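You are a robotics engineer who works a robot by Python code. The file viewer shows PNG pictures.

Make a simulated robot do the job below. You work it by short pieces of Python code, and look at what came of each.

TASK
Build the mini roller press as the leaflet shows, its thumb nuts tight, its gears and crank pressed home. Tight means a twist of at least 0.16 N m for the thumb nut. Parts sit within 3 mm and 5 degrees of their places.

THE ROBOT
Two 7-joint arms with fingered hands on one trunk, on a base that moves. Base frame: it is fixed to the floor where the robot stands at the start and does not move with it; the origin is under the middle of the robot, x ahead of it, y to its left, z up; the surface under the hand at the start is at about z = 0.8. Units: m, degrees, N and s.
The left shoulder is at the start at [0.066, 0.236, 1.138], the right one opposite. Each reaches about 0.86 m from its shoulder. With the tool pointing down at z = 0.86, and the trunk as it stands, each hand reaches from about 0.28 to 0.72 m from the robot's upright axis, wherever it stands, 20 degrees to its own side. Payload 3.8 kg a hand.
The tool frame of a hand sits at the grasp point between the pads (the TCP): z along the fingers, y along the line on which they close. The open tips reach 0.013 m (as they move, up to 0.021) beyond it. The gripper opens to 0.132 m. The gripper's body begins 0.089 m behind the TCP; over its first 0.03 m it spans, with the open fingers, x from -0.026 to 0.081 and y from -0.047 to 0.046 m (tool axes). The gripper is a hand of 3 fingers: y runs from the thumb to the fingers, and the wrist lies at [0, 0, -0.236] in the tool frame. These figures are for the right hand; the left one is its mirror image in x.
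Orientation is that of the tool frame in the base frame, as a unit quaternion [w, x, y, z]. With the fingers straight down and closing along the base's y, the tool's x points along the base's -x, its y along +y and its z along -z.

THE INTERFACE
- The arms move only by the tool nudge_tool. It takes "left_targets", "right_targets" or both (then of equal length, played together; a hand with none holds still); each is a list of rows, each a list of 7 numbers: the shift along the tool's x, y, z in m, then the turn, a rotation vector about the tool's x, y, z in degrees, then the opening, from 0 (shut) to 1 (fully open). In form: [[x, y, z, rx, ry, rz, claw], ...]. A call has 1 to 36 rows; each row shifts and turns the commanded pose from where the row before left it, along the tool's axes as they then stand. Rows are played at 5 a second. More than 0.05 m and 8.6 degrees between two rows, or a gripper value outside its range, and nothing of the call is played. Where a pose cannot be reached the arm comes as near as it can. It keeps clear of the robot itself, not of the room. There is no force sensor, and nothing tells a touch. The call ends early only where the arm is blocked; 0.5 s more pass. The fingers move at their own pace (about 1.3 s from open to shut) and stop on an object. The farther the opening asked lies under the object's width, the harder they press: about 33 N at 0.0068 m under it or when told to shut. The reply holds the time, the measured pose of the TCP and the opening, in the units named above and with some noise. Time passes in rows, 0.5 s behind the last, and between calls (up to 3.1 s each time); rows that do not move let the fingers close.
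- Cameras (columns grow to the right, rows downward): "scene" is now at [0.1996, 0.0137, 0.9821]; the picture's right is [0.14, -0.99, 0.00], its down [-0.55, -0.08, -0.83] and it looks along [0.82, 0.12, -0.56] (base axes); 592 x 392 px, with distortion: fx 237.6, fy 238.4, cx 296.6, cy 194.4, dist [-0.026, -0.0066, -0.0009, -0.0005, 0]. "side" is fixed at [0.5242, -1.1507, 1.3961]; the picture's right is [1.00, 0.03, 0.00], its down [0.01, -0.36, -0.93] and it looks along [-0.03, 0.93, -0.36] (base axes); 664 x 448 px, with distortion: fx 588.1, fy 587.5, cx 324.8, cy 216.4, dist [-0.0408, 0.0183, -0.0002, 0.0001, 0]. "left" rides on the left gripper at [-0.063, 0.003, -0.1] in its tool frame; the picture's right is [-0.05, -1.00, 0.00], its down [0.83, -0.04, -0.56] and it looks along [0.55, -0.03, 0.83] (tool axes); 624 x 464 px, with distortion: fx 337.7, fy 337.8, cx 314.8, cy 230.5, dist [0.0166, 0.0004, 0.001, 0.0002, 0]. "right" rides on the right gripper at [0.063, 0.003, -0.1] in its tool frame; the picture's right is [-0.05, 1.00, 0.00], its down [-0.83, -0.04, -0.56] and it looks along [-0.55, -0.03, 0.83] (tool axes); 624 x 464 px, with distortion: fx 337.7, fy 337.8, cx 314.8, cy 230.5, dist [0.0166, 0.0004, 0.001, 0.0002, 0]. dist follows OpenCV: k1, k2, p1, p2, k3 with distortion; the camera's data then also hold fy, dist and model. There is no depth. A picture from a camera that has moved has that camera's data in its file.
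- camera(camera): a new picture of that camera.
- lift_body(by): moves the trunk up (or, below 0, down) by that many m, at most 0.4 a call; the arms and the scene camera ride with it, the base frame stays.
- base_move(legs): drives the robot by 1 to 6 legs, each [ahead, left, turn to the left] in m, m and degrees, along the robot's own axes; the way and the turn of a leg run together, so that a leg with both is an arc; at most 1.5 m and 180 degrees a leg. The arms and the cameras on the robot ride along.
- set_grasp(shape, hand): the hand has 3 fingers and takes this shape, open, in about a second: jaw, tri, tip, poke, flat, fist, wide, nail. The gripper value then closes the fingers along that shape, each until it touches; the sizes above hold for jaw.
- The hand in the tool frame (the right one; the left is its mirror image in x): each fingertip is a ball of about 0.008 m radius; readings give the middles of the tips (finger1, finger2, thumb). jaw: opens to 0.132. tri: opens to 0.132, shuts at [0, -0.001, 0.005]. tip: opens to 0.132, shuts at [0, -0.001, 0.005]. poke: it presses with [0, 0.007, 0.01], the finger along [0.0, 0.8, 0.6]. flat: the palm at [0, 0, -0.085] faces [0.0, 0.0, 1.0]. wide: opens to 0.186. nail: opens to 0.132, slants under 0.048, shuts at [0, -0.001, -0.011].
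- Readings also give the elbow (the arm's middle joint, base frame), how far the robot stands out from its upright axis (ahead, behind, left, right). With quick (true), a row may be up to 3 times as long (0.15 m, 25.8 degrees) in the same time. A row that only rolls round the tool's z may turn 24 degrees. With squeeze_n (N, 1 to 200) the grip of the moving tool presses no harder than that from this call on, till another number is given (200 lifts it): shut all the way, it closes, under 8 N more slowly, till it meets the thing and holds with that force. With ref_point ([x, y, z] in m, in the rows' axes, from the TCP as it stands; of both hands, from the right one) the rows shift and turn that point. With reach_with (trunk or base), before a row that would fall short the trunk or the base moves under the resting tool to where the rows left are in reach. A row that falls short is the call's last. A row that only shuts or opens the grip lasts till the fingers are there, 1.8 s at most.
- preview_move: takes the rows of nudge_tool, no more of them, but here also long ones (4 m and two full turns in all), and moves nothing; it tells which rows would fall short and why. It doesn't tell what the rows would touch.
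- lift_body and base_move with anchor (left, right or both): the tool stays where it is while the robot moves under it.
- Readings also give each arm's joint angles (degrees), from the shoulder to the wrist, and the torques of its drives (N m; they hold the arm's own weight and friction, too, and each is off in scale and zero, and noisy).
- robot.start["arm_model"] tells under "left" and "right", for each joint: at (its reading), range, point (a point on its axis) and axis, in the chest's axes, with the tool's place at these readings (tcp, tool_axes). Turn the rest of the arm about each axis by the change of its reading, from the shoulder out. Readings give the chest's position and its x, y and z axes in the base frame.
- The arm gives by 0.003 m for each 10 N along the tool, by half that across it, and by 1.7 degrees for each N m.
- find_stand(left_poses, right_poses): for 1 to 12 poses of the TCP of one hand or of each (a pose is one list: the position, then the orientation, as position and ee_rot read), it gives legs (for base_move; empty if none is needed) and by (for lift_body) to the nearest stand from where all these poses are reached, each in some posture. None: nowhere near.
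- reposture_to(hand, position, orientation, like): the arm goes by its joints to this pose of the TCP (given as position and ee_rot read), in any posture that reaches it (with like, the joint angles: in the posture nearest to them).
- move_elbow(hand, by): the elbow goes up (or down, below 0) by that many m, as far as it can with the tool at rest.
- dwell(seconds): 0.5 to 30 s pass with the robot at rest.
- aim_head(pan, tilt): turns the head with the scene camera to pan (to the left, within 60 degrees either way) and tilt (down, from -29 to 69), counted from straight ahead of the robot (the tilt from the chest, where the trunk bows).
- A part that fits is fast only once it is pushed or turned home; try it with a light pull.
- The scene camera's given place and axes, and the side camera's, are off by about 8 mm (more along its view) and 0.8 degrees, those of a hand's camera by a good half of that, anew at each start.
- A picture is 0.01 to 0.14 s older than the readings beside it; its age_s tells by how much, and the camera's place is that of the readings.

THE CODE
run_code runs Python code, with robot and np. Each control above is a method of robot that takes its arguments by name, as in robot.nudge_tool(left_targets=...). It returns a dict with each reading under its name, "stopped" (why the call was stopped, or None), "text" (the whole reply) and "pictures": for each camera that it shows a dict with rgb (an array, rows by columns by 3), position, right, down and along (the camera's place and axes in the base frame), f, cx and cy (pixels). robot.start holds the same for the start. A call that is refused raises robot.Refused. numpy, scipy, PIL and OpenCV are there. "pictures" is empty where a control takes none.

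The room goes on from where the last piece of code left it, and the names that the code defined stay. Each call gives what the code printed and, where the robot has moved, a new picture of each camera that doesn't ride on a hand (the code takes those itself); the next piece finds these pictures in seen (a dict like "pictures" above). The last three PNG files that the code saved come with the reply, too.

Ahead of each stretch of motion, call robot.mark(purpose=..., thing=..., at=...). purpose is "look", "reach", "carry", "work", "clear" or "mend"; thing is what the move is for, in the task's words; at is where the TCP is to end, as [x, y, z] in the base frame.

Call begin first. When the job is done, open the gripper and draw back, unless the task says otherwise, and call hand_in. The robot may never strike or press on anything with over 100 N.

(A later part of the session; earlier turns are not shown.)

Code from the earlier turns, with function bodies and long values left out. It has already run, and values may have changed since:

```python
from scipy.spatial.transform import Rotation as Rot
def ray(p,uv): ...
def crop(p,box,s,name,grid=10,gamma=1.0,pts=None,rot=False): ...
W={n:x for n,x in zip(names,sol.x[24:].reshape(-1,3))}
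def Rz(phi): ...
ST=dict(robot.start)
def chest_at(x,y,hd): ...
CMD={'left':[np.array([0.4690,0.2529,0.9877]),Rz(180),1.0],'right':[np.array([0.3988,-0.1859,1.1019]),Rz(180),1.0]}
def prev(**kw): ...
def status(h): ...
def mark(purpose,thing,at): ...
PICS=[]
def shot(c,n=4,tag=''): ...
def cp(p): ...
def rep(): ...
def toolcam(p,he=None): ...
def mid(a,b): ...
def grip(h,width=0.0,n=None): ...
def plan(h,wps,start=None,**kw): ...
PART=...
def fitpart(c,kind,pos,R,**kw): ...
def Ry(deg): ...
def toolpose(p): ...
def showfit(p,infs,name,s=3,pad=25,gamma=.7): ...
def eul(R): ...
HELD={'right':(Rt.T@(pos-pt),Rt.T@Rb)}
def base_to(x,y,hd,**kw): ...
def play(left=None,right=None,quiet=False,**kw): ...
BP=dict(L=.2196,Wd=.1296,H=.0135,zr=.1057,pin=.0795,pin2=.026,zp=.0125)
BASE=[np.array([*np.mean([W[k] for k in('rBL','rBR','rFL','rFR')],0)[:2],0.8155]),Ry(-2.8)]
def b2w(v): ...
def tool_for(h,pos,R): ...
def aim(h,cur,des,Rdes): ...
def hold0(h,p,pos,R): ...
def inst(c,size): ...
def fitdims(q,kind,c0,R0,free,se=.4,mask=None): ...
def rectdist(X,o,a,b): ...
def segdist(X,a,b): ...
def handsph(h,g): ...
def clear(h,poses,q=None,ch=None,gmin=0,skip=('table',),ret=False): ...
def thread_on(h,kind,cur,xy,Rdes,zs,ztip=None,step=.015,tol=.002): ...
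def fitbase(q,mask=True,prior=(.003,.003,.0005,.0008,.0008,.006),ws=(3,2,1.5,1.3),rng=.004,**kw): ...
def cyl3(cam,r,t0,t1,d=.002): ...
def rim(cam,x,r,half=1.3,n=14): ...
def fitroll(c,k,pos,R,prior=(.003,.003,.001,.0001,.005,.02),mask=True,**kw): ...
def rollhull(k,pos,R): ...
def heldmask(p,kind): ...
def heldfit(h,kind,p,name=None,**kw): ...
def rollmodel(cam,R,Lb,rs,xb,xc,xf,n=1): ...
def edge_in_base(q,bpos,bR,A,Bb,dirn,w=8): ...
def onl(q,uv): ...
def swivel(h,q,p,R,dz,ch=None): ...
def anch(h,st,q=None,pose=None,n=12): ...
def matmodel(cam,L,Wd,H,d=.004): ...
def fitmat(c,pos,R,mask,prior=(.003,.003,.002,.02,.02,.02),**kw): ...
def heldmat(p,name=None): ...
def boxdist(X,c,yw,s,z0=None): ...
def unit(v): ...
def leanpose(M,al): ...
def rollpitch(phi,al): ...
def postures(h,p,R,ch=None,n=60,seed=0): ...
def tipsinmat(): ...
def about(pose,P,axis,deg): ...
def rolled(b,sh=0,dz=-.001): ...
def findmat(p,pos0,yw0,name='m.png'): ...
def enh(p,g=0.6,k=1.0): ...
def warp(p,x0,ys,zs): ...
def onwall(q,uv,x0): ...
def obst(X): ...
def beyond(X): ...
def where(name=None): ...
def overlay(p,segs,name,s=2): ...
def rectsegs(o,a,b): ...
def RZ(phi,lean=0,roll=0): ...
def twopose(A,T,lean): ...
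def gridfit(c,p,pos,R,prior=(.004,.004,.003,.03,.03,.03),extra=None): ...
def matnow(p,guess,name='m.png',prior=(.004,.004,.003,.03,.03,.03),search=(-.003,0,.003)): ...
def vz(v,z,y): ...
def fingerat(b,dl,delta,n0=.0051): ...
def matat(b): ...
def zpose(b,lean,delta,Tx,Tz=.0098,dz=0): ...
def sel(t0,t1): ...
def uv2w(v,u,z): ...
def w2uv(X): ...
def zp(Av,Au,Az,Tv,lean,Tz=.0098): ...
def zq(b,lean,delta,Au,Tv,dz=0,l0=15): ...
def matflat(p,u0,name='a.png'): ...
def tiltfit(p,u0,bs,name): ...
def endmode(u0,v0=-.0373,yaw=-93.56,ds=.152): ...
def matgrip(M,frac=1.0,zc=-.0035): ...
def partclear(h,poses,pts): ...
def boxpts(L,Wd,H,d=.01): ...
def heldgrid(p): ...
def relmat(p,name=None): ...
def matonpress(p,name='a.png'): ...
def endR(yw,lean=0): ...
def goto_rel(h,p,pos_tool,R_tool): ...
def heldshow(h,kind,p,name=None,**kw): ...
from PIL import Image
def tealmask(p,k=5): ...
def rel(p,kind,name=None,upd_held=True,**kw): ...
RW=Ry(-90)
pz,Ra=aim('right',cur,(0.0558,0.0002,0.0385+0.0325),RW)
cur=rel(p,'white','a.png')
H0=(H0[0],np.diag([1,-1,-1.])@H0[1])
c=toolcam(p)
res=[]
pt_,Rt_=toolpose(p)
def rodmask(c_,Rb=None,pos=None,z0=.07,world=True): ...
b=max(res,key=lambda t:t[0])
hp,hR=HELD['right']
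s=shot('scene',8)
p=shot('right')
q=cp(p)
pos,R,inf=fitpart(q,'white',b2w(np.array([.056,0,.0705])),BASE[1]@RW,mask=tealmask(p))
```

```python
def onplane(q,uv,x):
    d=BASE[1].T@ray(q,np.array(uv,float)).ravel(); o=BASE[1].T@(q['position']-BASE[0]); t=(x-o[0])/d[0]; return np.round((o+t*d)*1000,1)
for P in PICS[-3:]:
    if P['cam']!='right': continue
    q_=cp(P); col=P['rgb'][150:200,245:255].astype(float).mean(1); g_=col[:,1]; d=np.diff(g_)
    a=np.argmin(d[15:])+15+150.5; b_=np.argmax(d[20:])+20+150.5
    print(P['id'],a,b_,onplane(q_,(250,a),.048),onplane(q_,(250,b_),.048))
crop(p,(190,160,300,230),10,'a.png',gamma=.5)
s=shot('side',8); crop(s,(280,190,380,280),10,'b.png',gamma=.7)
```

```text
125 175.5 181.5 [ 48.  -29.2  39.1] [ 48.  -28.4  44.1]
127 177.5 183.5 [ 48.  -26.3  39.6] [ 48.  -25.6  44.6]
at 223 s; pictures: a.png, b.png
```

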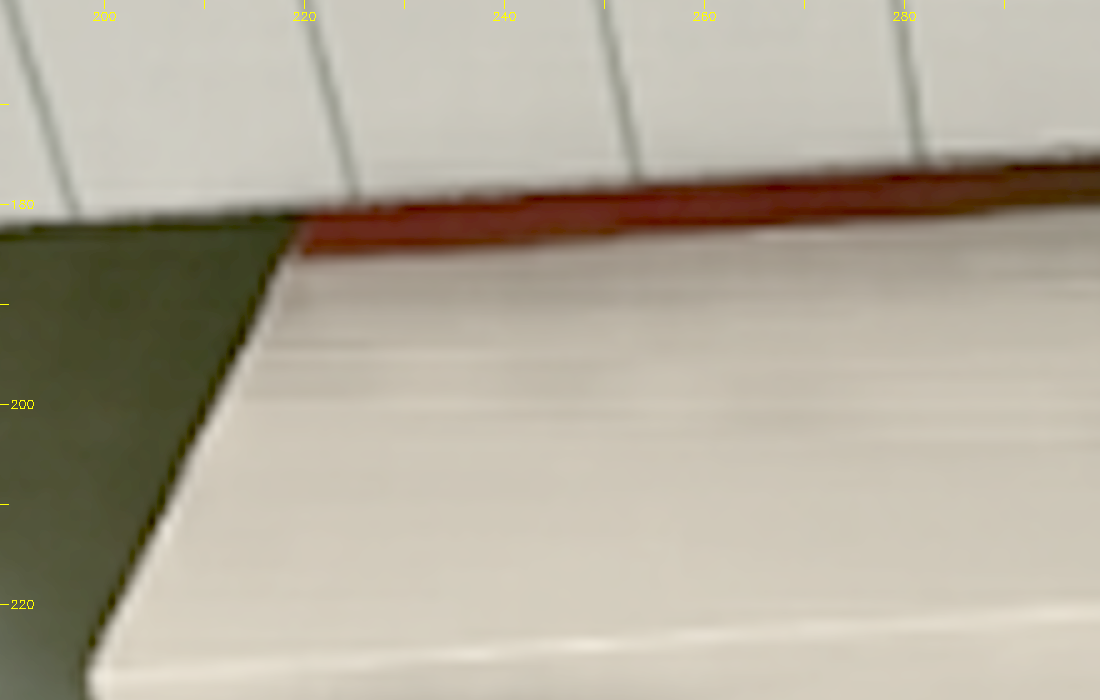

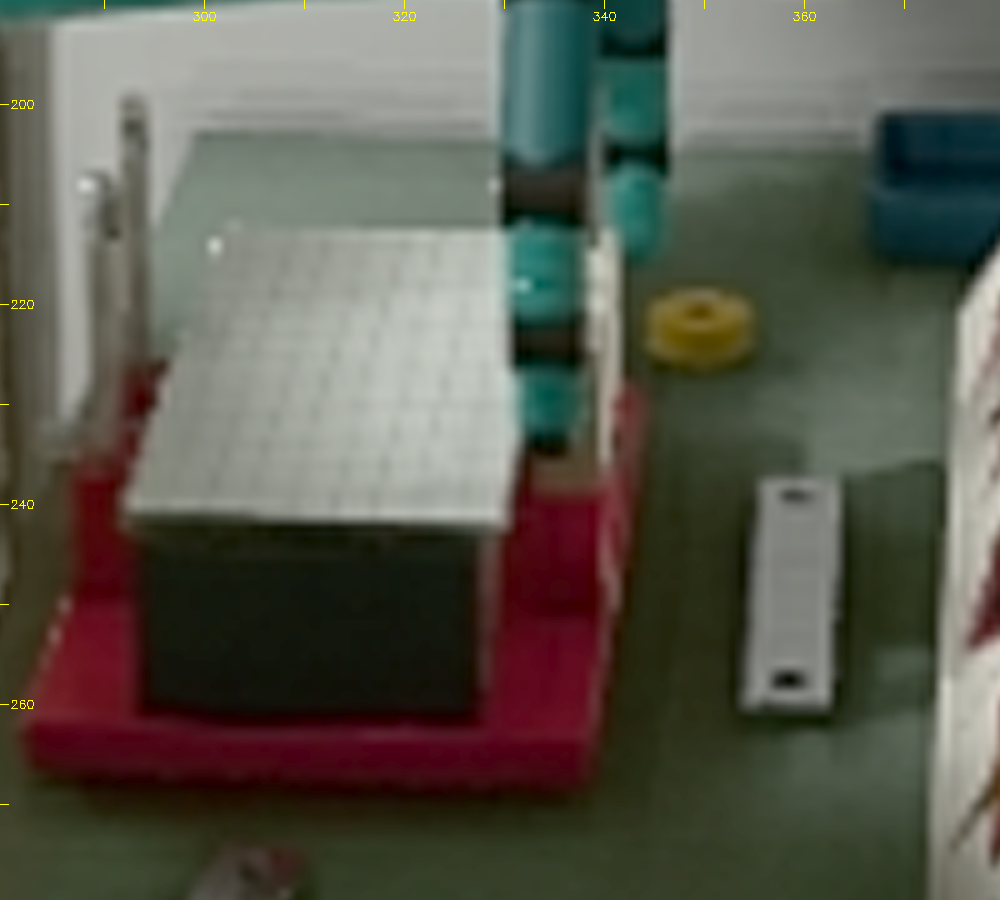

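```python
inst((0.056,0,0.0512),(0.016,0.0796,0.0385))
for h in('right','left'):
    print(h,[ (j['range']) for j in robot.start['arm_model'][h]['joints']] if 'joints' in robot.start['arm_model'][h] else robot.start['arm_model'][h])
print({k:np.round(v,4).tolist() for k,v in W.items()})
```

```text
right {'at': [104.04, 67.67, -43.29, 113.86, 112.31, -114.4, -13.14], 'range': [[-66.0, 170.0], [-23.0, 147.0], [-147.0, 147.0], [2.0, 144.0], [-164.0, 164.0], [-115.0, 115.0], [-172.0, 172.0]], 'point': [[0.02, -0.1739, 0.0], [0.0398, -0.2354, 0.0242], [0.0995, -0.3023, 0.0605], [0.2488, -0.4387, 0.165], [0.275, -0.365, 0.2269], [0.2868, -0.1857, 0.3199], [0.3051, -0.1856, 0.268]], 'axis': [[0.0, -0.9553, 0.2955], [0.2427, -0.2867, -0.9268], [0.6173, -0.6914, 0.3755], [-0.7111, -0.2861, 0.6423], [0.0581, 0.8864, 0.4592], [0.9182, -0.228, 0.324], [0.3329, 0.0006, -0.943]], 'slides': [False, False, False, False, False, False, False], 'tcp': [0.3655, -0.1855, 0.097], 'tool_axes': [[-0.943, 0.0007, -0.3329], [0.0004, 1.0, 0.0008], [0.3329, 0.0006, -0.943]]}
left {'at': [93.7, 75.62, -56.52, 108.11, -81.33, 98.77, -34.5], 'range': [[-66.0, 170.0], [-23.0, 147.0], [-147.0, 147.0], [2.0, 144.0], [-164.0, 164.0], [-115.0, 115.0], [-172.0, 172.0]], 'point': [[0.02, 0.1739, 0.0], [0.0404, 0.2365, 0.0207], [0.0909, 0.3142, 0.0482], [0.2287, 0.4781, 0.1254], [0.2951, 0.4178, 0.1689], [0.3918, 0.2531, 0.2358], [0.4101, 0.2531, 0.1839]], 'axis': [[0.0, -0.9553, -0.2955], [-0.0645, -0.2949, 0.9533], [-0.5224, -0.804, -0.2841], [0.5228, -0.0389, -0.8516], [-0.4778, 0.8139, -0.3305], [0.7766, 0.5673, 0.274], [-0.3328, 0.0002, 0.943]], 'slides': [False, False, False, False, False, False, False], 'tcp': [0.4705, 0.253, 0.0129], 'tool_axes': [[-0.943, -0.0011, -0.3328], [-0.001, 1.0, -0.0005],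 [0.3328, -0.0002, -0.943]]}
{'cBL': [0.5192, 0.2843, 0.8159], 'cBR': [0.5091, 0.066, 0.8159], 'cFL': [0.3898, 0.2904, 0.8158], 'cFR': [0.3784, 0.0711, 0.816], 'd1F': [0.499, 0.4483, 0.8422], 'd1N': [0.4488, 0.4355, 0.8421], 'd2F': [0.7983, -0.1507, 0.8421], 'd2N': [0.7463, -0.1511, 0.8421], 'gB': [0.681, -0.1621, 0.8106], 'gW': [0.4543, 0.3575, 0.8106], 'k1L': [0.4884, -0.2366, 0.8125], 'k1R': [0.5043, -0.2923, 0.8124], 'lfR': [0.5831, -0.0506, 0.8051], 'mFR': [0.8876, -0.0942, 0.8059], 'n1': [0.5884, -0.2977, 0.8145], 'n2': [0.6702, -0.2799, 0.8146], 'pBL': [0.4789, 0.257, 0.8281], 'pBR': [0.4721, 0.0973, 0.8282], 'pFL': [0.4272, 0.2595, 0.8282], 'pFR': [0.4203, 0.1002, 0.8282], 'r1L': [0.4841, 0.0268, 0.8324], 'r1R': [0.5082, -0.026, 0.8324], 'r2L': [0.4232, -0.1675, 0.8324], 'r2R': [0.4274, -0.2254, 0.8325], 'rBL': [0.5065, 0.2045, 0.9211], 'rBR': [0.5036, 0.1464, 0.9213], 'rFL': [0.3946, 0.2098, 0.9212], 'rFR': [0.3918, 0.152, 0.9212], 's1L': [0.4364, 0.0133, 0.8083], 's1R': [0.4153, -0.0968, 0.8083], 's2L': [0.5617, 0.2304, 0.8084], 's2R': [0.5571, 0.1185, 0.8084], 'w1L': [0.3722, -0.168, 0.839], 'w1R': [0.3722, -0.2259, 0.839], 'w2L': [0.8698, -0.1944, 0.839], 'w2R': [0.854, -0.2501, 0.839], 'r2R_9': [0.4329, -0.2866, 0.8325], 'r2L_9': [0.4378, -0.2289, 0.8325], 'n4': [0.5365, 0.3459, 0.8145], 'n3': [0.818, -0.0545, 0.8145], 'k2N': [0.8294, 0.1697, 0.8125], 'k2F': [0.8873, 0.1665, 0.8124]}
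at 223 s; pictures: none, as the robot has not moved
```

```python
def ride(h,st,pose=None):
    x0,y0,h0=ST['robot x, y, heading']; pose=pose or CMD[h]; Rr=Ry(st[2]-h0)
    return (np.array([st[0],st[1],0])+Rr@(pose[0]-np.array([x0,y0,0])),Rr@pose[1],pose[2])
up=plan('right',[(CMD['right'][0]+[0,0,.055],None,None),((0.47,0.10,0.975),Rz(200),0.06)],step=.035)
o=clear('right',up,ret=True); q1=o[-1][0]
w1c=mid('w1L','w1R') if 0 else (W['w1L']+W['w1R'])/2
for st in [(0.02,-0.08,12),(0.02,-0.06,10),(0.04,-0.05,12),(0.0,-0.08,15),(0.03,-0.03,5)]:
    ch=chest_at(*st); s0=ride('right',st,up[-1]); print('---',st,'start',s0[0],'left',ride('left',st)[0])
    ps=plan('right',[(w1c+[0,0,.06],Rz(-90),.05),(w1c+[0,0,-.008],Rz(-90),None)],start=s0)
    o=clear('right',ps,q1,ch,ret=True); s=ps[-1]
    ps=plan('right',[(w1c+[0,0,.10],None,None),(b2w(np.array([-.056,0,.155])),Rz(-92.65),None),(b2w(np.array([-.056,0,.066])),None,None)],start=s)
    o=clear('right',ps,o[-1][0],ch,ret=True); s=ps[-1]
    ps=plan('right',[(s[0]+[0,0,.07],None,None),((.557,-.177,.9),Rz(177),.06),((.557,-.177,.824),None,None)],start=s)
    o=clear('right',ps,o[-1][0],ch,ret=True); s=ps[-1]
    ps=plan('right',[(s[0]+[0,0,.13],None,None),(b2w(np.array([0,0,.15])),None,None),(b2w(np.array([0,0,.07])),None,None)],start=s)
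    o=clear('right',ps,o[-1][0],ch,ret=True); s=ps[-1]
    ps=plan('right',[(s[0]+[0,0,.08],None,None),((.4966,-.2644,.88),Rz(-74),None),((.4966,-.2644,.816),None,None)],start=s)
    o=clear('right',ps,o[-1][0],ch,ret=True); s=ps[-1]
    ps=plan('right',[(s[0]+[0,0,.13],None,None),(b2w(np.array([0.056,0,.15])),Rz(-92.65),None),(b2w(np.array([0.056,0,.09])),None,None)],start=s)
    o=clear('right',ps,o[-1][0],ch,ret=True); s=ps[-1]
print(ST['chest position'],ST['stands out'])
```

```text
right n 7 ikerr 0.0001 q end [ 106.   33.  -62.  102.   93. -101.    7.] elbow [ 0.576 -0.173  1.153] {'hand-rods': (7, 2)}
--- (0.02, -0.08, 12) start [0.4136 0.0336 0.975 ] left [0.5858 0.286  0.99  ]
right n 15 ikerr 0.0002 q end [ 73.  70. -62. 140.  76. -88. -83.] elbow [ 0.382 -0.495  1.084] {}
right n 17 ikerr 0.0001 q end [108.   6. -71.  70.  84. -91. -80.] elbow [ 0.404 -0.118  1.114] {'hand-rods': (25, 14)}
right n 17 ikerr 0.0001 q end [ 82.  60. -64.  99.  81. -86. -19.] elbow [ 0.417 -0.44   1.086] {'hand-rods': (7, 3)}
right n 17 ikerr 0.0001 q end [108.   6. -70.  59.  83. -91.  -0.] elbow [ 0.404 -0.117  1.118] {'hand-rods': (32, 11)}
right n 20 ikerr 0.0001 q end [  73.   78.  -64.  117.   82.  -79. -128.] elbow [ 0.361 -0.524  1.114] {'hand-rods': (33, 0)}
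right n 18 ikerr 0.0001 q end [ 112.    4.  -70.   43.   86.  -91. -103.] elbow [ 0.395 -0.102  1.137] {'hand-rods': (30, 16)}
--- (0.02, -0.06, 10) start [0.4174 0.0398 0.975 ] left [0.5982 0.286  0.99  ]
right n 15 ikerr 0.0002 q end [ 72.  72. -62. 139.  76. -87. -87.] elbow [ 0.361 -0.495  1.088] {}
right n 17 ikerr 0.0001 q end [107.   7. -71.  74.  84. -92. -79.] elbow [ 0.406 -0.118  1.113] {'hand-rods': (25, 14)}
right n 17 ikerr 0.0001 q end [ 82.  60. -64.  98.  81. -86. -22.] elbow [ 0.405 -0.433  1.086] {'hand-rods': (7, 3)}
right n 17 ikerr 0.0001 q end [108.   7. -70.  63.  83. -92.   0.] elbow [ 0.406 -0.118  1.117] {'hand-rods': (32, 11)}
right n 20 ikerr 0.0001 q end [  73.   78.  -64.  115.   82.  -79. -131.] elbow [ 0.345 -0.515  1.114] {'hand-rods': (33, 0)}
right n 18 ikerr 0.0001 q end [ 111.    6.  -70.   48.   86.  -92. -102.] elbow [ 0.399 -0.104  1.136] {'hand-rods': (30, 16)}
--- (0.04, -0.05, 12) start [0.4336 0.0636 0.975 ] left [0.6058 0.316  0.99  ]
right n 15 ikerr 0.0171 q end [ 58.  71. -47. 142.  75. -95. -88.] elbow [ 0.368 -0.492  1.05 ] {}
right n 17 ikerr 0.0189 q end [106.  11. -72.  82.  84. -92. -73.] elbow [ 0.439 -0.115  1.112] {'hand-rods': (25, 14)}
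right n 17 ikerr 0.0001 q end [ 80.  67. -64. 106.  82. -84. -19.] elbow [ 0.421 -0.441  1.096] {'hand-rods': (7, 3)}
right n 17 ikerr 0.0001 q end [107.  13. -71.  74.  85. -91.   7.] elbow [ 0.443 -0.121  1.118] {'hand-rods': (32, 11)}
right n 20 ikerr 0.0001 q end [  70.   85.  -64.  121.   82.  -75. -129.] elbow [ 0.357 -0.517  1.131] {'hand-rods': (33, 0)}
right n 18 ikerr 0.0001 q end [109.  13. -70.  62.  86. -92. -94.] elbow [ 0.442 -0.116  1.133] {'hand-rods': (30, 16)}
--- (0.0, -0.08, 15) start [0.3872 0.0541 0.975 ] left [0.5459 0.3151 0.99  ]
right n 14 ikerr 0.0002 q end [ 71.  74. -61. 139.  77. -86. -85.] elbow [ 0.37  -0.495  1.094] {}
right n 17 ikerr 0.0001 q end [106.  10. -70.  71.  83. -92. -81.] elbow [ 0.399 -0.118  1.112] {'hand-rods': (25, 14)}
right n 17 ikerr 0.0001 q end [ 80.  63. -63.  97.  82. -85. -21.] elbow [ 0.408 -0.435  1.088] {'hand-rods': (7, 3)}
right n 17 ikerr 0.0001 q end [107.  10. -69.  59.  83. -92.  -1.] elbow [ 0.398 -0.116  1.116] {'hand-rods': (32, 11)}
right n 20 ikerr 0.0001 q end [  71.   81.  -62.  115.   83.  -78. -130.] elbow [ 0.352 -0.518  1.119] {'hand-rods': (33, 0)}
right n 18 ikerr 0.0001 q end [ 111.    7.  -69.   43.   85.  -92. -105.] elbow [ 0.388 -0.099  1.135] {'hand-rods': (30, 16)}
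--- (0.03, -0.03, 5) start [0.4346 0.0348 0.975 ] left [0.6362 0.2643 0.99  ]
right n 15 ikerr 0.0002 q end [ 72.  72. -62. 139.  76. -87. -92.] elbow [ 0.333 -0.493  1.088] {}
right n 17 ikerr 0.0001 q end [107.   7. -72.  79.  84. -92. -79.] elbow [ 0.408 -0.118  1.112] {'hand-rods': (25, 14)}
right n 17 ikerr 0.0001 q end [ 83.  58. -65.  97.  81. -86. -26.] elbow [ 0.389 -0.423  1.085] {'hand-rods': (7, 3)}
right n 17 ikerr 0.0001 q end [108.   7. -71.  68.  84. -92.   1.] elbow [ 0.408 -0.118  1.117] {'hand-rods': (32, 11)}
right n 20 ikerr 0.0001 q end [  75.   76.  -64.  113.   82.  -80. -136.] elbow [ 0.325 -0.503  1.11 ] {'hand-rods': (33, 0)}
right n 18 ikerr 0.0001 q end [ 112.    5.  -70.   54.   86.  -92. -102.] elbow [ 0.403 -0.105  1.135] {'hand-rods': (30, 16)}
[0.1312, -0.0882, 1.1327] [0.714, 0.28, 0.429, 0.304]
at 223 s; pictures: none, as the robot has not moved
```

```python
st=(0.02,-0.07,11)
q,ch=anch('left',st); clear('left',[tuple(CMD['left'])],q,ch); status('left')
up=plan('right',[(CMD['right'][0]+[0,0,.075],None,None),((0.475,0.09,0.975),Rz(200),0.06)],step=.035,blend=.025)
clear('right',up)
mark('clear','white block',up[-1][0])
play(right=up)
```

```text
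left n 1 ikerr 0.0001 q end [103.  57. -63.  51. -93. 101. -87.] elbow [0.289 0.384 1.173] {}
left t 222.8 pos [0.5809 0.3859 0.9894] err mm [ 0.9  0.9 -0.6] rot err [-0.    0.   -0.11] w 0.0656 q [104.4, 50.6, -62.8, 58.1, -92.5, 102.0, -87.6] elb [0.2923, 0.3798, 1.1702] tq [17.46, 6.73, 5.75, 0.62, -0.07, 0.06, -0.22]
right n 8 ikerr 0.0002 q end [ 105.   35.  -61.  104.   93. -101.    7.] elbow [ 0.58  -0.184  1.151] {'hand-rods': (18, 0)}
right t 225.0 pos [0.4773 0.0898 0.9761] err mm [ 2.3 -0.2  1.1] rot err [ 0.09  0.13 -0.55] w 0.0593 q [105.4, 35.2, -61.4, 103.5, 93.5, -101.1, 6.5] elb [0.5807, -0.1882, 1.1522] tq [13.5, 4.84, 5.17, 0.0, -0.15, -0.03, 0.05]
at 225 s; pictures: scene, side
```

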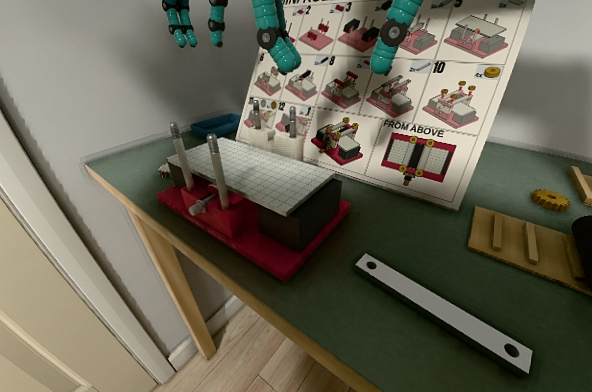

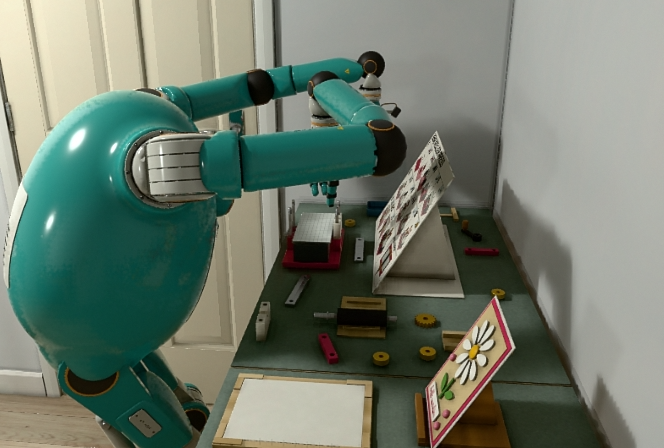

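```python
w1c=(W['w1L']+W['w1R'])/2
mark('reach','white block',w1c+[0,0,-.008])
base_to(*st,anchor='left')
ps=plan('right',[((0.385,-0.10,0.93),None,None),(w1c+[0,0,.04],Rz(-90),.05)],step=.04)
ps=plan('right',[(w1c+[0,0,.04],Rz(-90),.05)],step=.04)
clear('right',ps); r=prev(right=ps)
```

```text
base [0.0173, -0.0639, 10.8] [0.726, 0.28, 0.453, 0.334] chest [0.0401, -0.0621, 1.1333]
left t 227.9 pos [0.5829 0.3858 0.9898] err mm [ 2.9  0.8 -0.2] rot err [ 0.34 -0.24 -0.12] w 0.0656 q [102.9, 56.5, -63.1, 50.1, -93.4, 101.4, -87.7] elb [0.2925, 0.3836, 1.1757] tq [16.85, 6.97, 5.16, 0.76, -0.03, 0.09, -0.23]
right t 227.9 pos [0.4199 0.025  0.9748] err mm [ 4.3 -5.6 -0.2] rot err [ 0.11  0.12 -0.33] w 0.0594 q [105.4, 35.2, -61.4, 103.5, 93.6, -101.1, 6.5] elb [0.4521, -0.2667, 1.1506] tq [13.59, 5.13, 5.05, 0.54, -0.22, 0.02, 0.06]
right n 13 ikerr 0.0001 q end [ 79.  74. -59. 141.  86. -90. -84.] elbow [ 0.374 -0.496  1.119] {}
every row is in reach
at 228 s; pictures: scene, side
```

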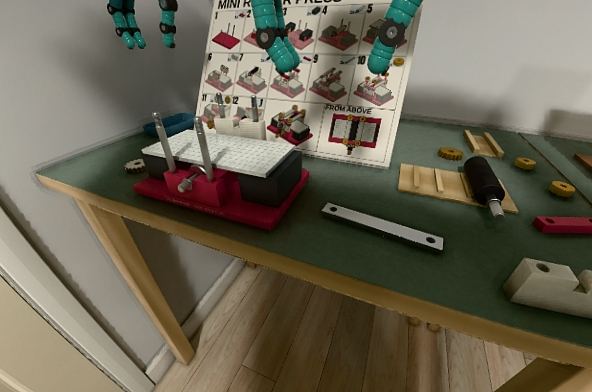

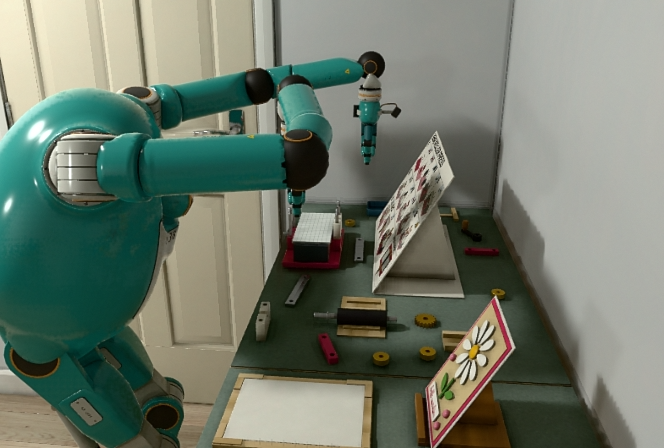

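```python
CMD['right'][0]=CMD['right'][0]+np.array([.002,-.0054,-.0005])
ps=plan('right',[(w1c+[0,0,.035],Rz(-90),.05)],step=.04)
play(right=ps)
p=shot('right'); q=cp(p)
pos,R,inf=fitpart(q,'white',w1c,Ry(-90),mask=tealmask(p),prior=(.004,.004,.0006,.003,.003,.05)); print(pos,eul(R),inf['inl']); showfit(q,[inf],'a.png',3,pad=70)
```

```text
right t 230.9 pos [ 0.3741 -0.1975  0.874 ] err mm [ 1.9 -0.6 -0. ] rot err [ 0.    0.16 -0.32] w 0.05 q [81.6, 74.7, -63.2, 140.9, 85.3, -86.9, -84.0] elb [0.3743, -0.4962, 1.1265] tq [9.08, 7.58, 3.99, 1.35, -0.16, -0.02, 0.13]
[ 0.373  -0.198   0.8393] [-89.83  -0.06  -0.03] 0.9473684210526315
at 231 s; pictures: scene, side, a.png
```

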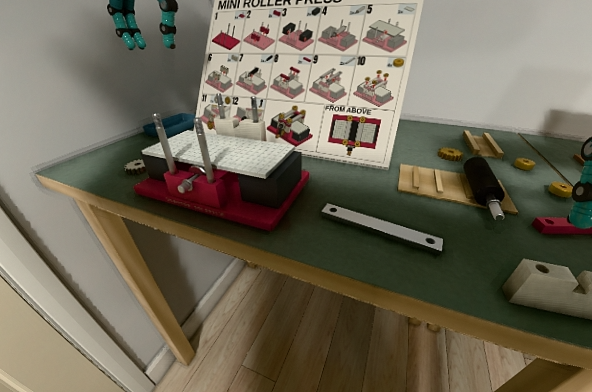

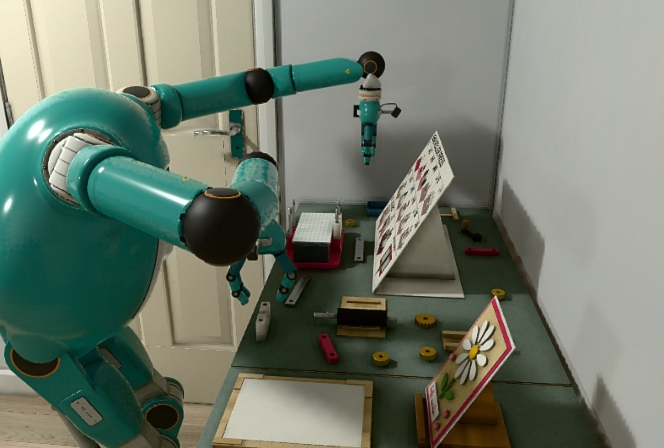

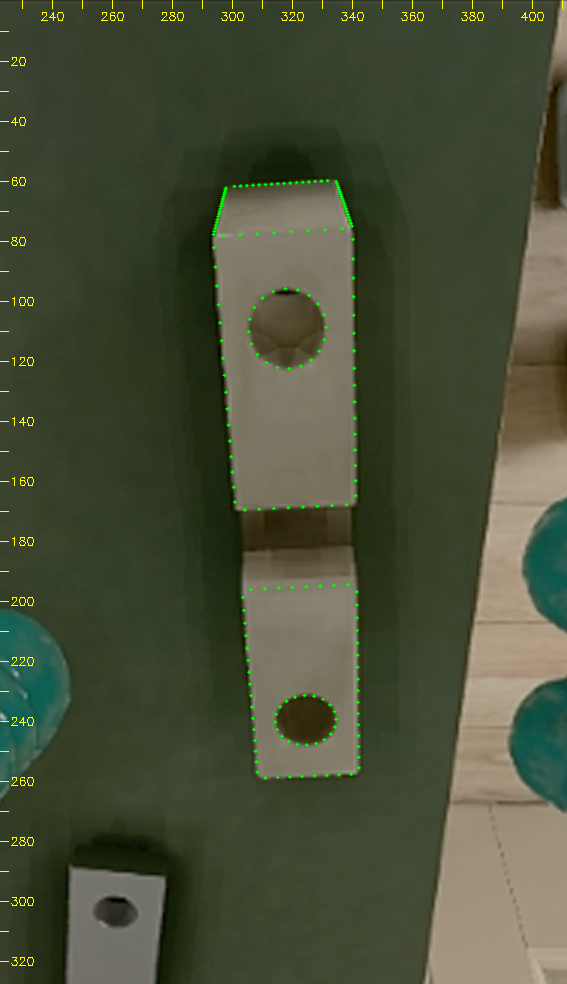

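```python
Rt=Rz(eul(R)[0]); pc,Rc=goto_rel('right',p,pos+[0,0,-.009]+Rt@[0,0.0005,0],Rt)
play(right=plan('right',[(pc,Rc,.04)],step=.02))
grip('right',0,15)
p2=shot('right'); hold0('right',p2,pos,R); heldshow('right','white',p2,'a.png',mask=tealmask(p2))
```

```text
right t 232.4 pos [ 0.372  -0.1968  0.8292] err mm [ 1.6  0.2 -0.1] rot err [-0.1   0.26 -0.15] w 0.0381 q [76.3, 72.1, -67.1, 139.4, 76.6, -84.4, -84.4] elb [0.3715, -0.4926, 1.1017] tq [9.15, 8.03, 3.92, 2.7, -0.26, 0.01, 0.09]
width 0.0125 tips [[0.0117, 0.0137, 0.0056], [-0.0121, 0.0133, 0.0049], [0.0003, -0.0156, 0.0044]]
held [-0.05 -0.47 -9.41] world [-90.08  -0.27   1.05] inl 0.87 tips in part [[11.7, -14.4, -14.8], [-12.1, -14.1, -14.0], [0.2, 14.8, -14.1]]
at 234 s; pictures: scene, side, a.png
```

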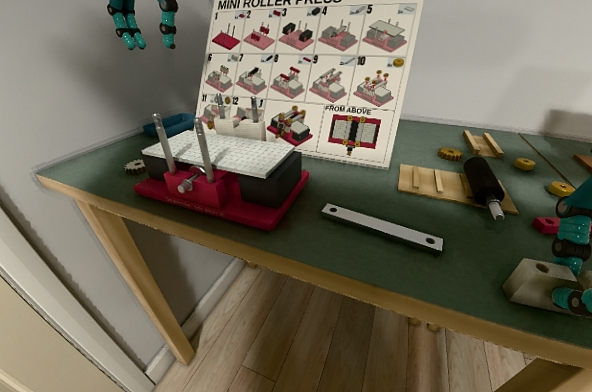

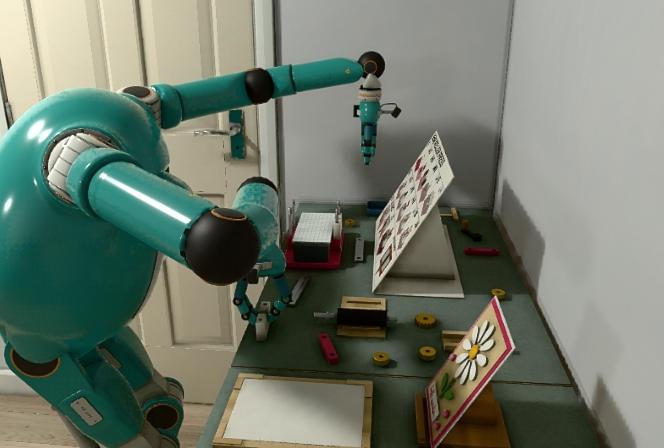

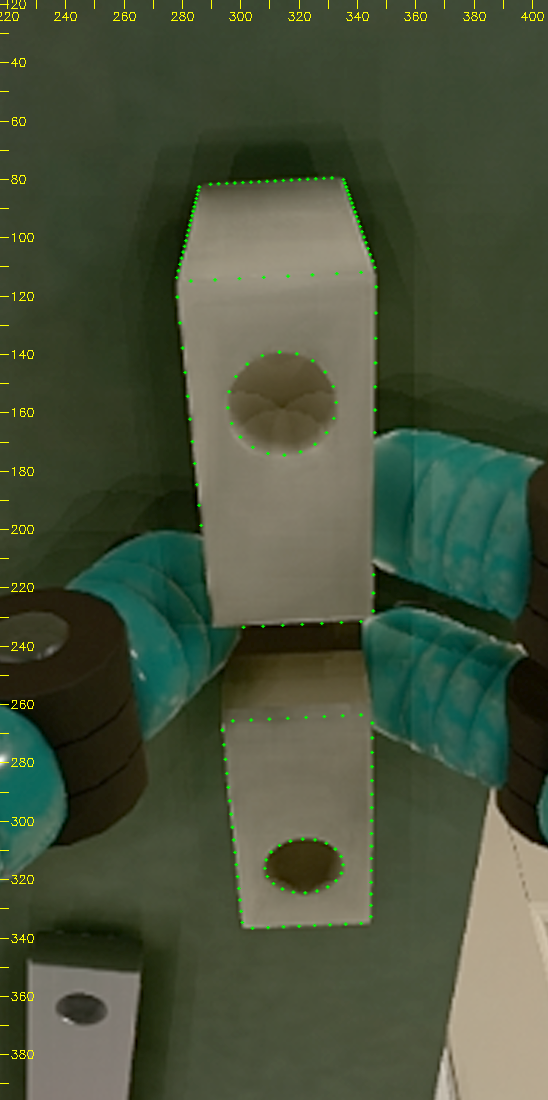

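```python
top=b2w(np.array([-0.056,0,BP['zr']+0.0385+0.009]))
pt,Rt=tool_for('right',top,BASE[1]@RW)
mark('carry','white block',tool_for('right',b2w(np.array([-0.056,0,.0705])),BASE[1]@RW)[0])
c0=CMD['right'][0]
ps=plan('right',[(c0+[0.002,0.004,.04],None,None),((0.385,0.03,0.965),Rt,None),(pt+[0,-.02,.004],Rt,None),(pt,Rt,None)],step=.04)
clear('right',ps); partclear('right',ps,boxpts(.0796,.016,.0385))
play(right=ps)
p=shot('right'); cur=rel(p,'white','a.png')
```

```text
right n 13 ikerr 0.0001 q end [114.   9. -67.  71.  91. -96. -80.] elbow [ 0.405 -0.118  1.161] {'hand-rods': (25, 11)}
  part {'table': (18, 0), 'rods': (8, 12)}
right t 237.1 pos [0.3953 0.1803 0.9622] err mm [ 2.4 -0.7  2.7] rot err [ 0.19  0.2  -0.05] w 0.0122 q [114.4, 9.2, -66.4, 71.1, 90.8, -96.4, -80.8] elb [0.4073, -0.118, 1.1592] tq [14.24, 6.75, 5.06, 0.5, -0.28, 0.08, 0.06]
held [-0.11 -0.43 -9.46] [-0.31 -0.37  1.47] inl 0.89
base [0.4488 0.1791 0.8164] [-2.79  0.    0.  ] inl 0.84 n 97 | part top [-52.7   -0.75 154.  ] bottom [-52.74  -0.62 115.5 ] [-90.     0.2   -0.06]
at 237 s; pictures: scene, side, a.png
```

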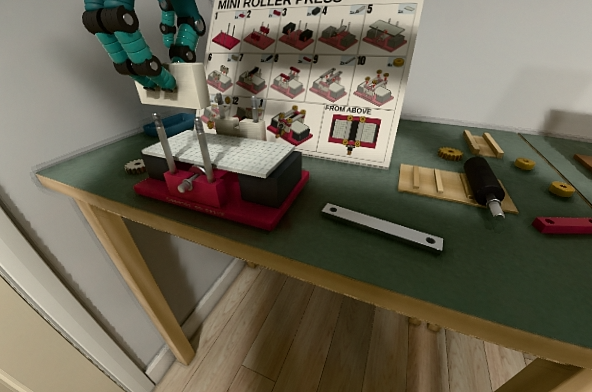

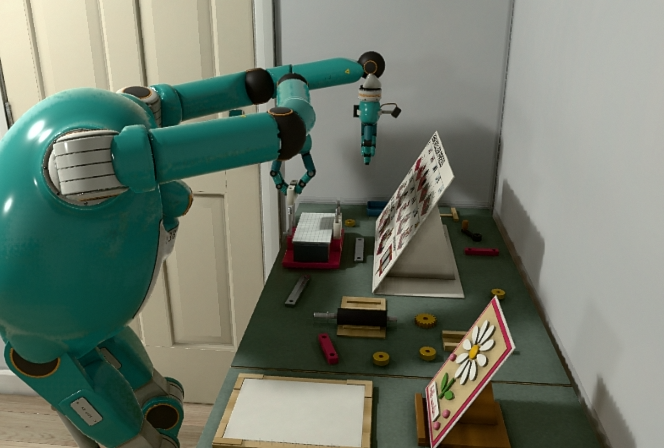

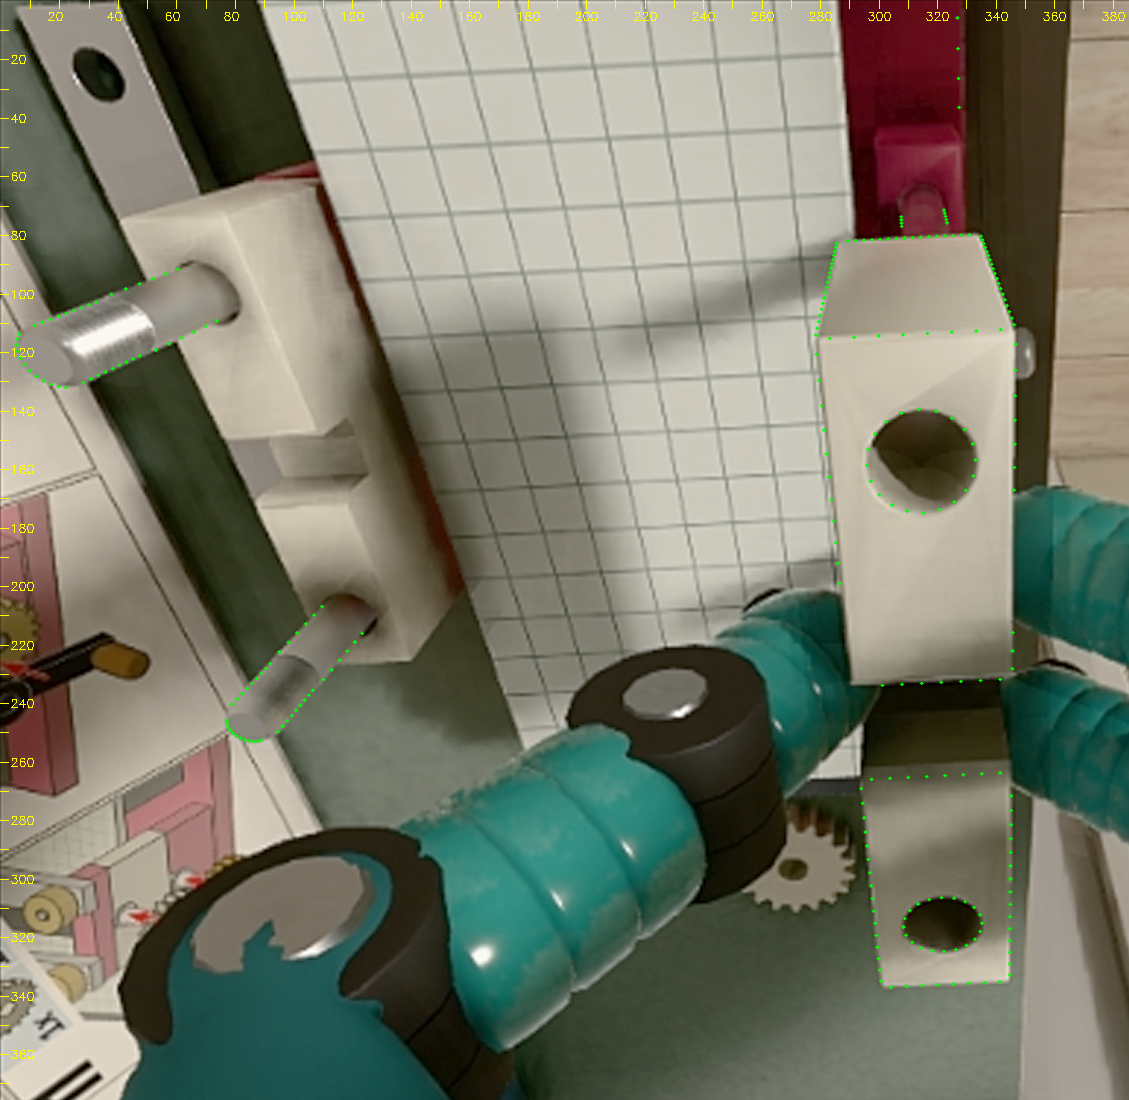

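```python
def lineup(h,kind,cur,xy,Rdes,dz=.003,ztip=None):
    H=PART[kind]['H']; pa,Ra=aim(h,cur,(*xy,(ztip or BP['zr'])+H+dz),Rdes)
    play(**{h:plan(h,[(pa,Ra)],step=.006)}); p=shot(h); cur=rel(p,kind,'a.png'); b=cur[0]-cur[1][:,2]*H
    return cur,np.hypot(*(b[:2]-xy)),p
cur,e,p=lineup('right','white',cur,(-.056,0),RW); print(e)
if e<.0012:
    cur,ok=thread_on('right','white',cur,(-0.056,0),RW,[0.097]); print(ok)
```

```text
right t 238.2 pos [0.3926 0.1811 0.9529] err mm [ 2.9 -0.8  0.7] rot err [ 0.47  0.33 -0.05] w 0.0122 q [113.8, 8.8, -66.7, 71.6, 90.2, -95.9, -80.2] elb [0.4071, -0.1174, 1.1546] tq [14.03, 7.42, 4.79, 1.39, -0.23, 0.06, 0.12]
held [-0.11 -0.43 -9.47] [-0.3  -0.4   1.47] inl 0.88
base [0.4501 0.1778 0.8165] [-2.8  0.  -0. ] inl 0.76 n 78 | part top [-56.53   0.41 147.29] bottom [-56.49   0.56 108.79] [-89.99   0.22   0.05]
0.0007422642275407023
right t 239.7 pos [0.3921 0.1821 0.942 ] err mm [2.  0.7 1.6] rot err [ 0.19 -0.05 -0.19] w 0.0122 q [112.9, 8.4, -67.6, 71.5, 89.4, -95.4, -80.2] elb [0.408, -0.1203, 1.1498] tq [13.62, 6.33, 4.68, 1.58, -0.29, 0.09, 0.1]
held [-0.08 -0.43 -9.54] [-0.3  -0.43  1.68] inl 0.88
base [0.4491 0.1795 0.8162] [-2.75  0.    0.  ] inl 0.84 n 58 | part top [-55.59  -0.31 134.96] bottom [-55.29  -0.53  96.46] [-89.93  -0.33   0.45]
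True
at 240 s; pictures: scene, side, a.png
```

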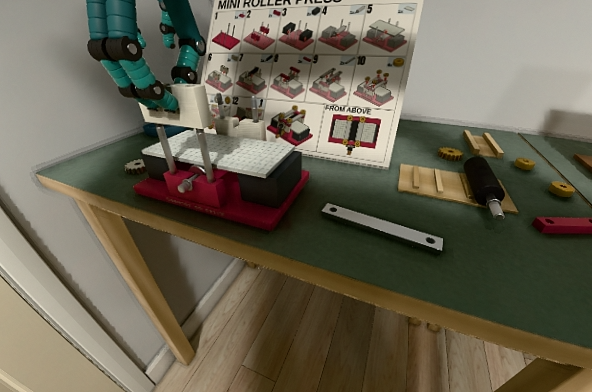

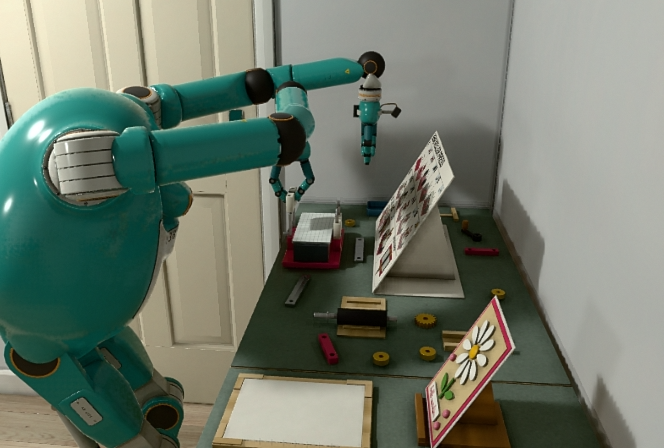

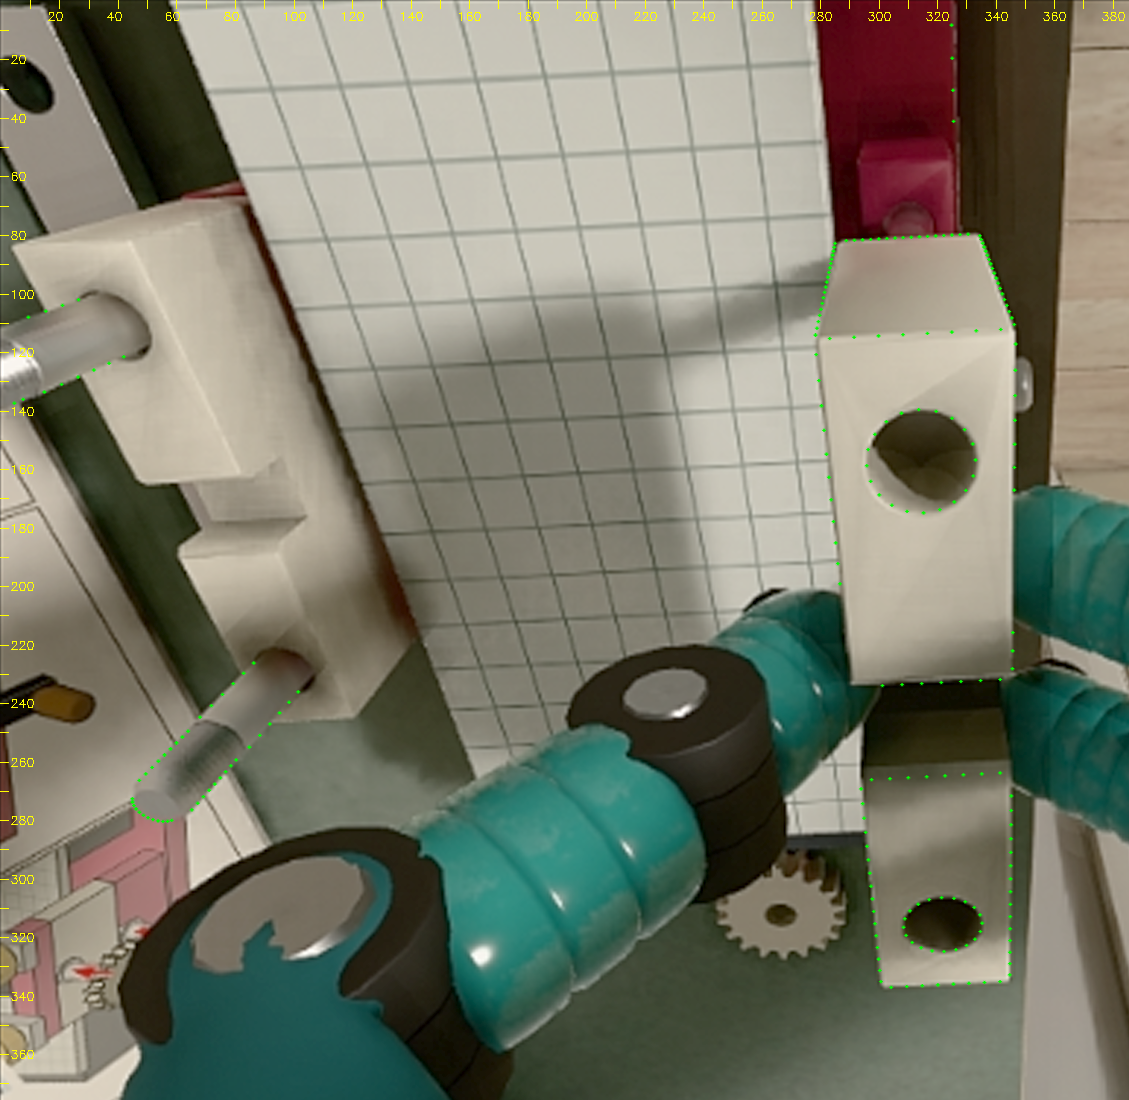

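```python
pz,Ra=aim('right',cur,(-0.0561,0.0,0.0385+0.037),RW)
play(right=plan('right',[(pz,Ra)],step=.013))
p=shot('right'); heldshow('right','white',p,None,mask=tealmask(p)); pt_,Rt_=toolpose(p); hp,hR=HELD['right']; a=BASE[1].T@(pt_+Rt_@hp-BASE[0]); print('top',a*1000)
if a[2]<.080:
    mark('clear','white block',CMD['right'][0]+[0,0,.06])
    grip('right',0.036,15)
    p=shot('right'); q=cp(p)
    pos,R,inf=fitpart(q,'white',b2w(np.array([-.056,0,.0705])),BASE[1]@RW,mask=tealmask(p)); print(np.round(BASE[1].T@(pos-BASE[0])*1000,2),eul(BASE[1].T@R),inf['inl']); showfit(q,[inf],'a.png',3,pad=70)
```

```text
right t 241.5 pos [0.3925 0.1812 0.8815] err mm [ 2.9 -0.6  0.5] rot err [ 0.26  0.4  -0.13] w 0.0003 q [108.2, 7.5, -71.8, 71.8, 86.4, -90.2, -80.5] elb [0.4067, -0.1208, 1.113] tq [13.71, 6.29, 4.78, 1.6, -0.14, 0.02, 0.04]
held [ 0.69 -1.09 -8.4 ] world [-93.68  -0.78  -0.45] inl 0.21 tips in part [[11.7, -5.6, -13.7], [-13.0, -6.2, -12.7], [-1.2, 5.2, -13.0]]
top [-56.6174  -1.3362  73.5194]
width 0.0361 tips [[0.0119, 0.0246, 0.0045], [-0.0126, 0.0263, 0.0047], [0.0001, -0.0275, 0.0039]]
[-56.47  -0.44  70.04] [-86.39   0.15  -3.79] 0.29473684210526313
at 243 s; pictures: scene, side, a.png
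```

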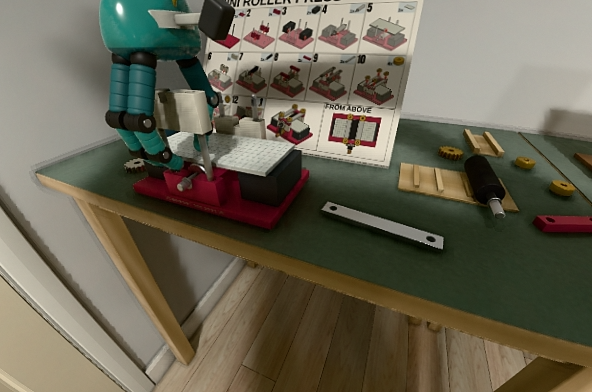

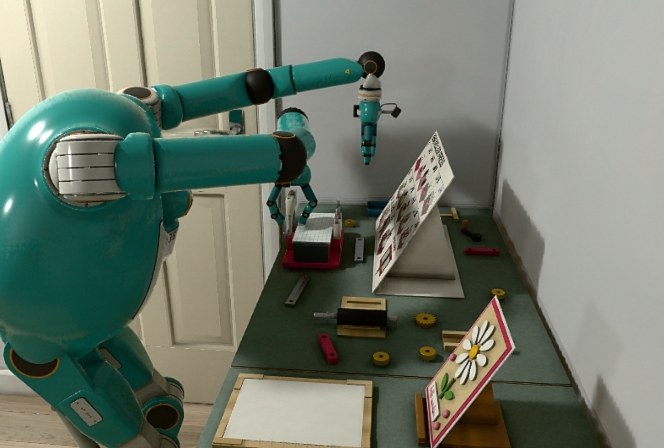

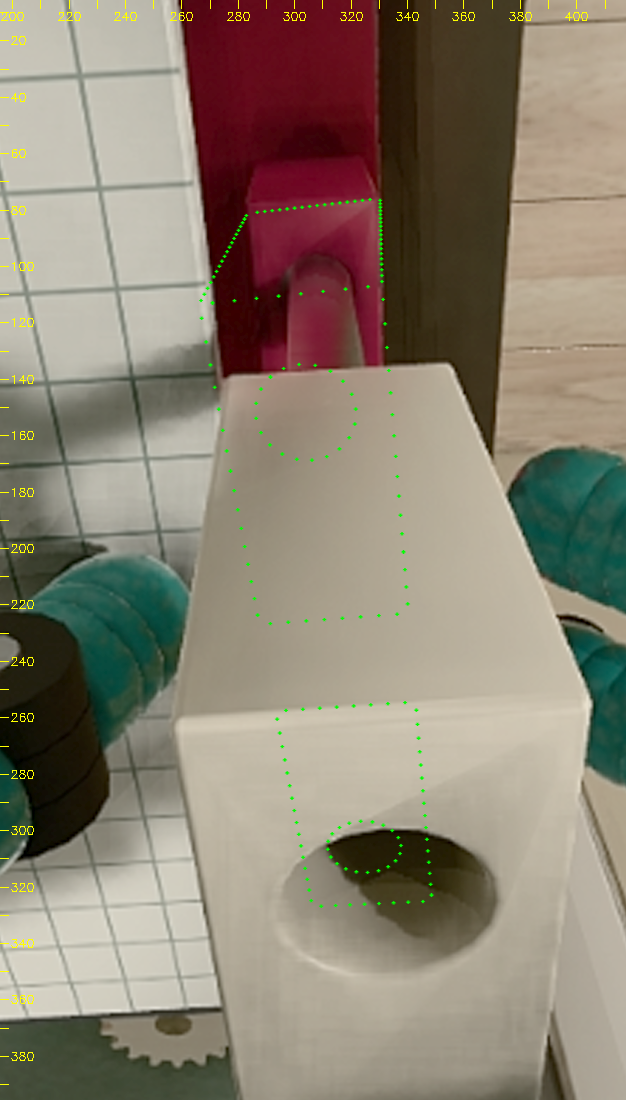

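```python
Image.fromarray(p['rgb'].astype(np.uint8)).resize((1248,928),Image.LANCZOS).save('b.png')
res=[]
for z in np.arange(.105,.132,.004):
    pos,R,inf=fitpart(q,'white',b2w(np.array([-.056,0,z])),BASE[1]@RW,mask=tealmask(p)); res.append((inf['inl'],pos,R,inf)); print(z,np.round(BASE[1].T@(pos-BASE[0])*1000,2),eul(BASE[1].T@R),inf['inl'])
b=max(res,key=lambda t:t[0]); showfit(q,[b[3]],'a.png',2,pad=70)
s=shot('scene',8); crop(s,(120,70,250,210),7,'c.png',gamma=.7)
```

```text
0.105 [-56.26  -0.09 105.24] [-92.65  -1.32   3.54] 0.18947368421052632
0.109 [-55.59   0.24 108.38] [-91.27  -0.97   0.4 ] 0.1631578947368421
0.113 [-54.71  -0.55 112.92] [-90.27  -0.63  -3.7 ] 0.21808510638297873
0.117 [-55.51   0.53 117.23] [-90.25  -1.51  -2.53] 0.2046783625730994
0.12100000000000001 [-56.34   0.28 120.92] [-90.21  -0.75  -1.86] 0.2127659574468085
0.125 [-55.83   0.07 125.09] [-88.91   1.42  -3.33] 0.26356589147286824
0.129 [-57.03  -0.29 128.96] [-89.55  -0.81  -1.1 ] 0.4067796610169492
at 243 s; pictures: b.png, a.png, c.png
```

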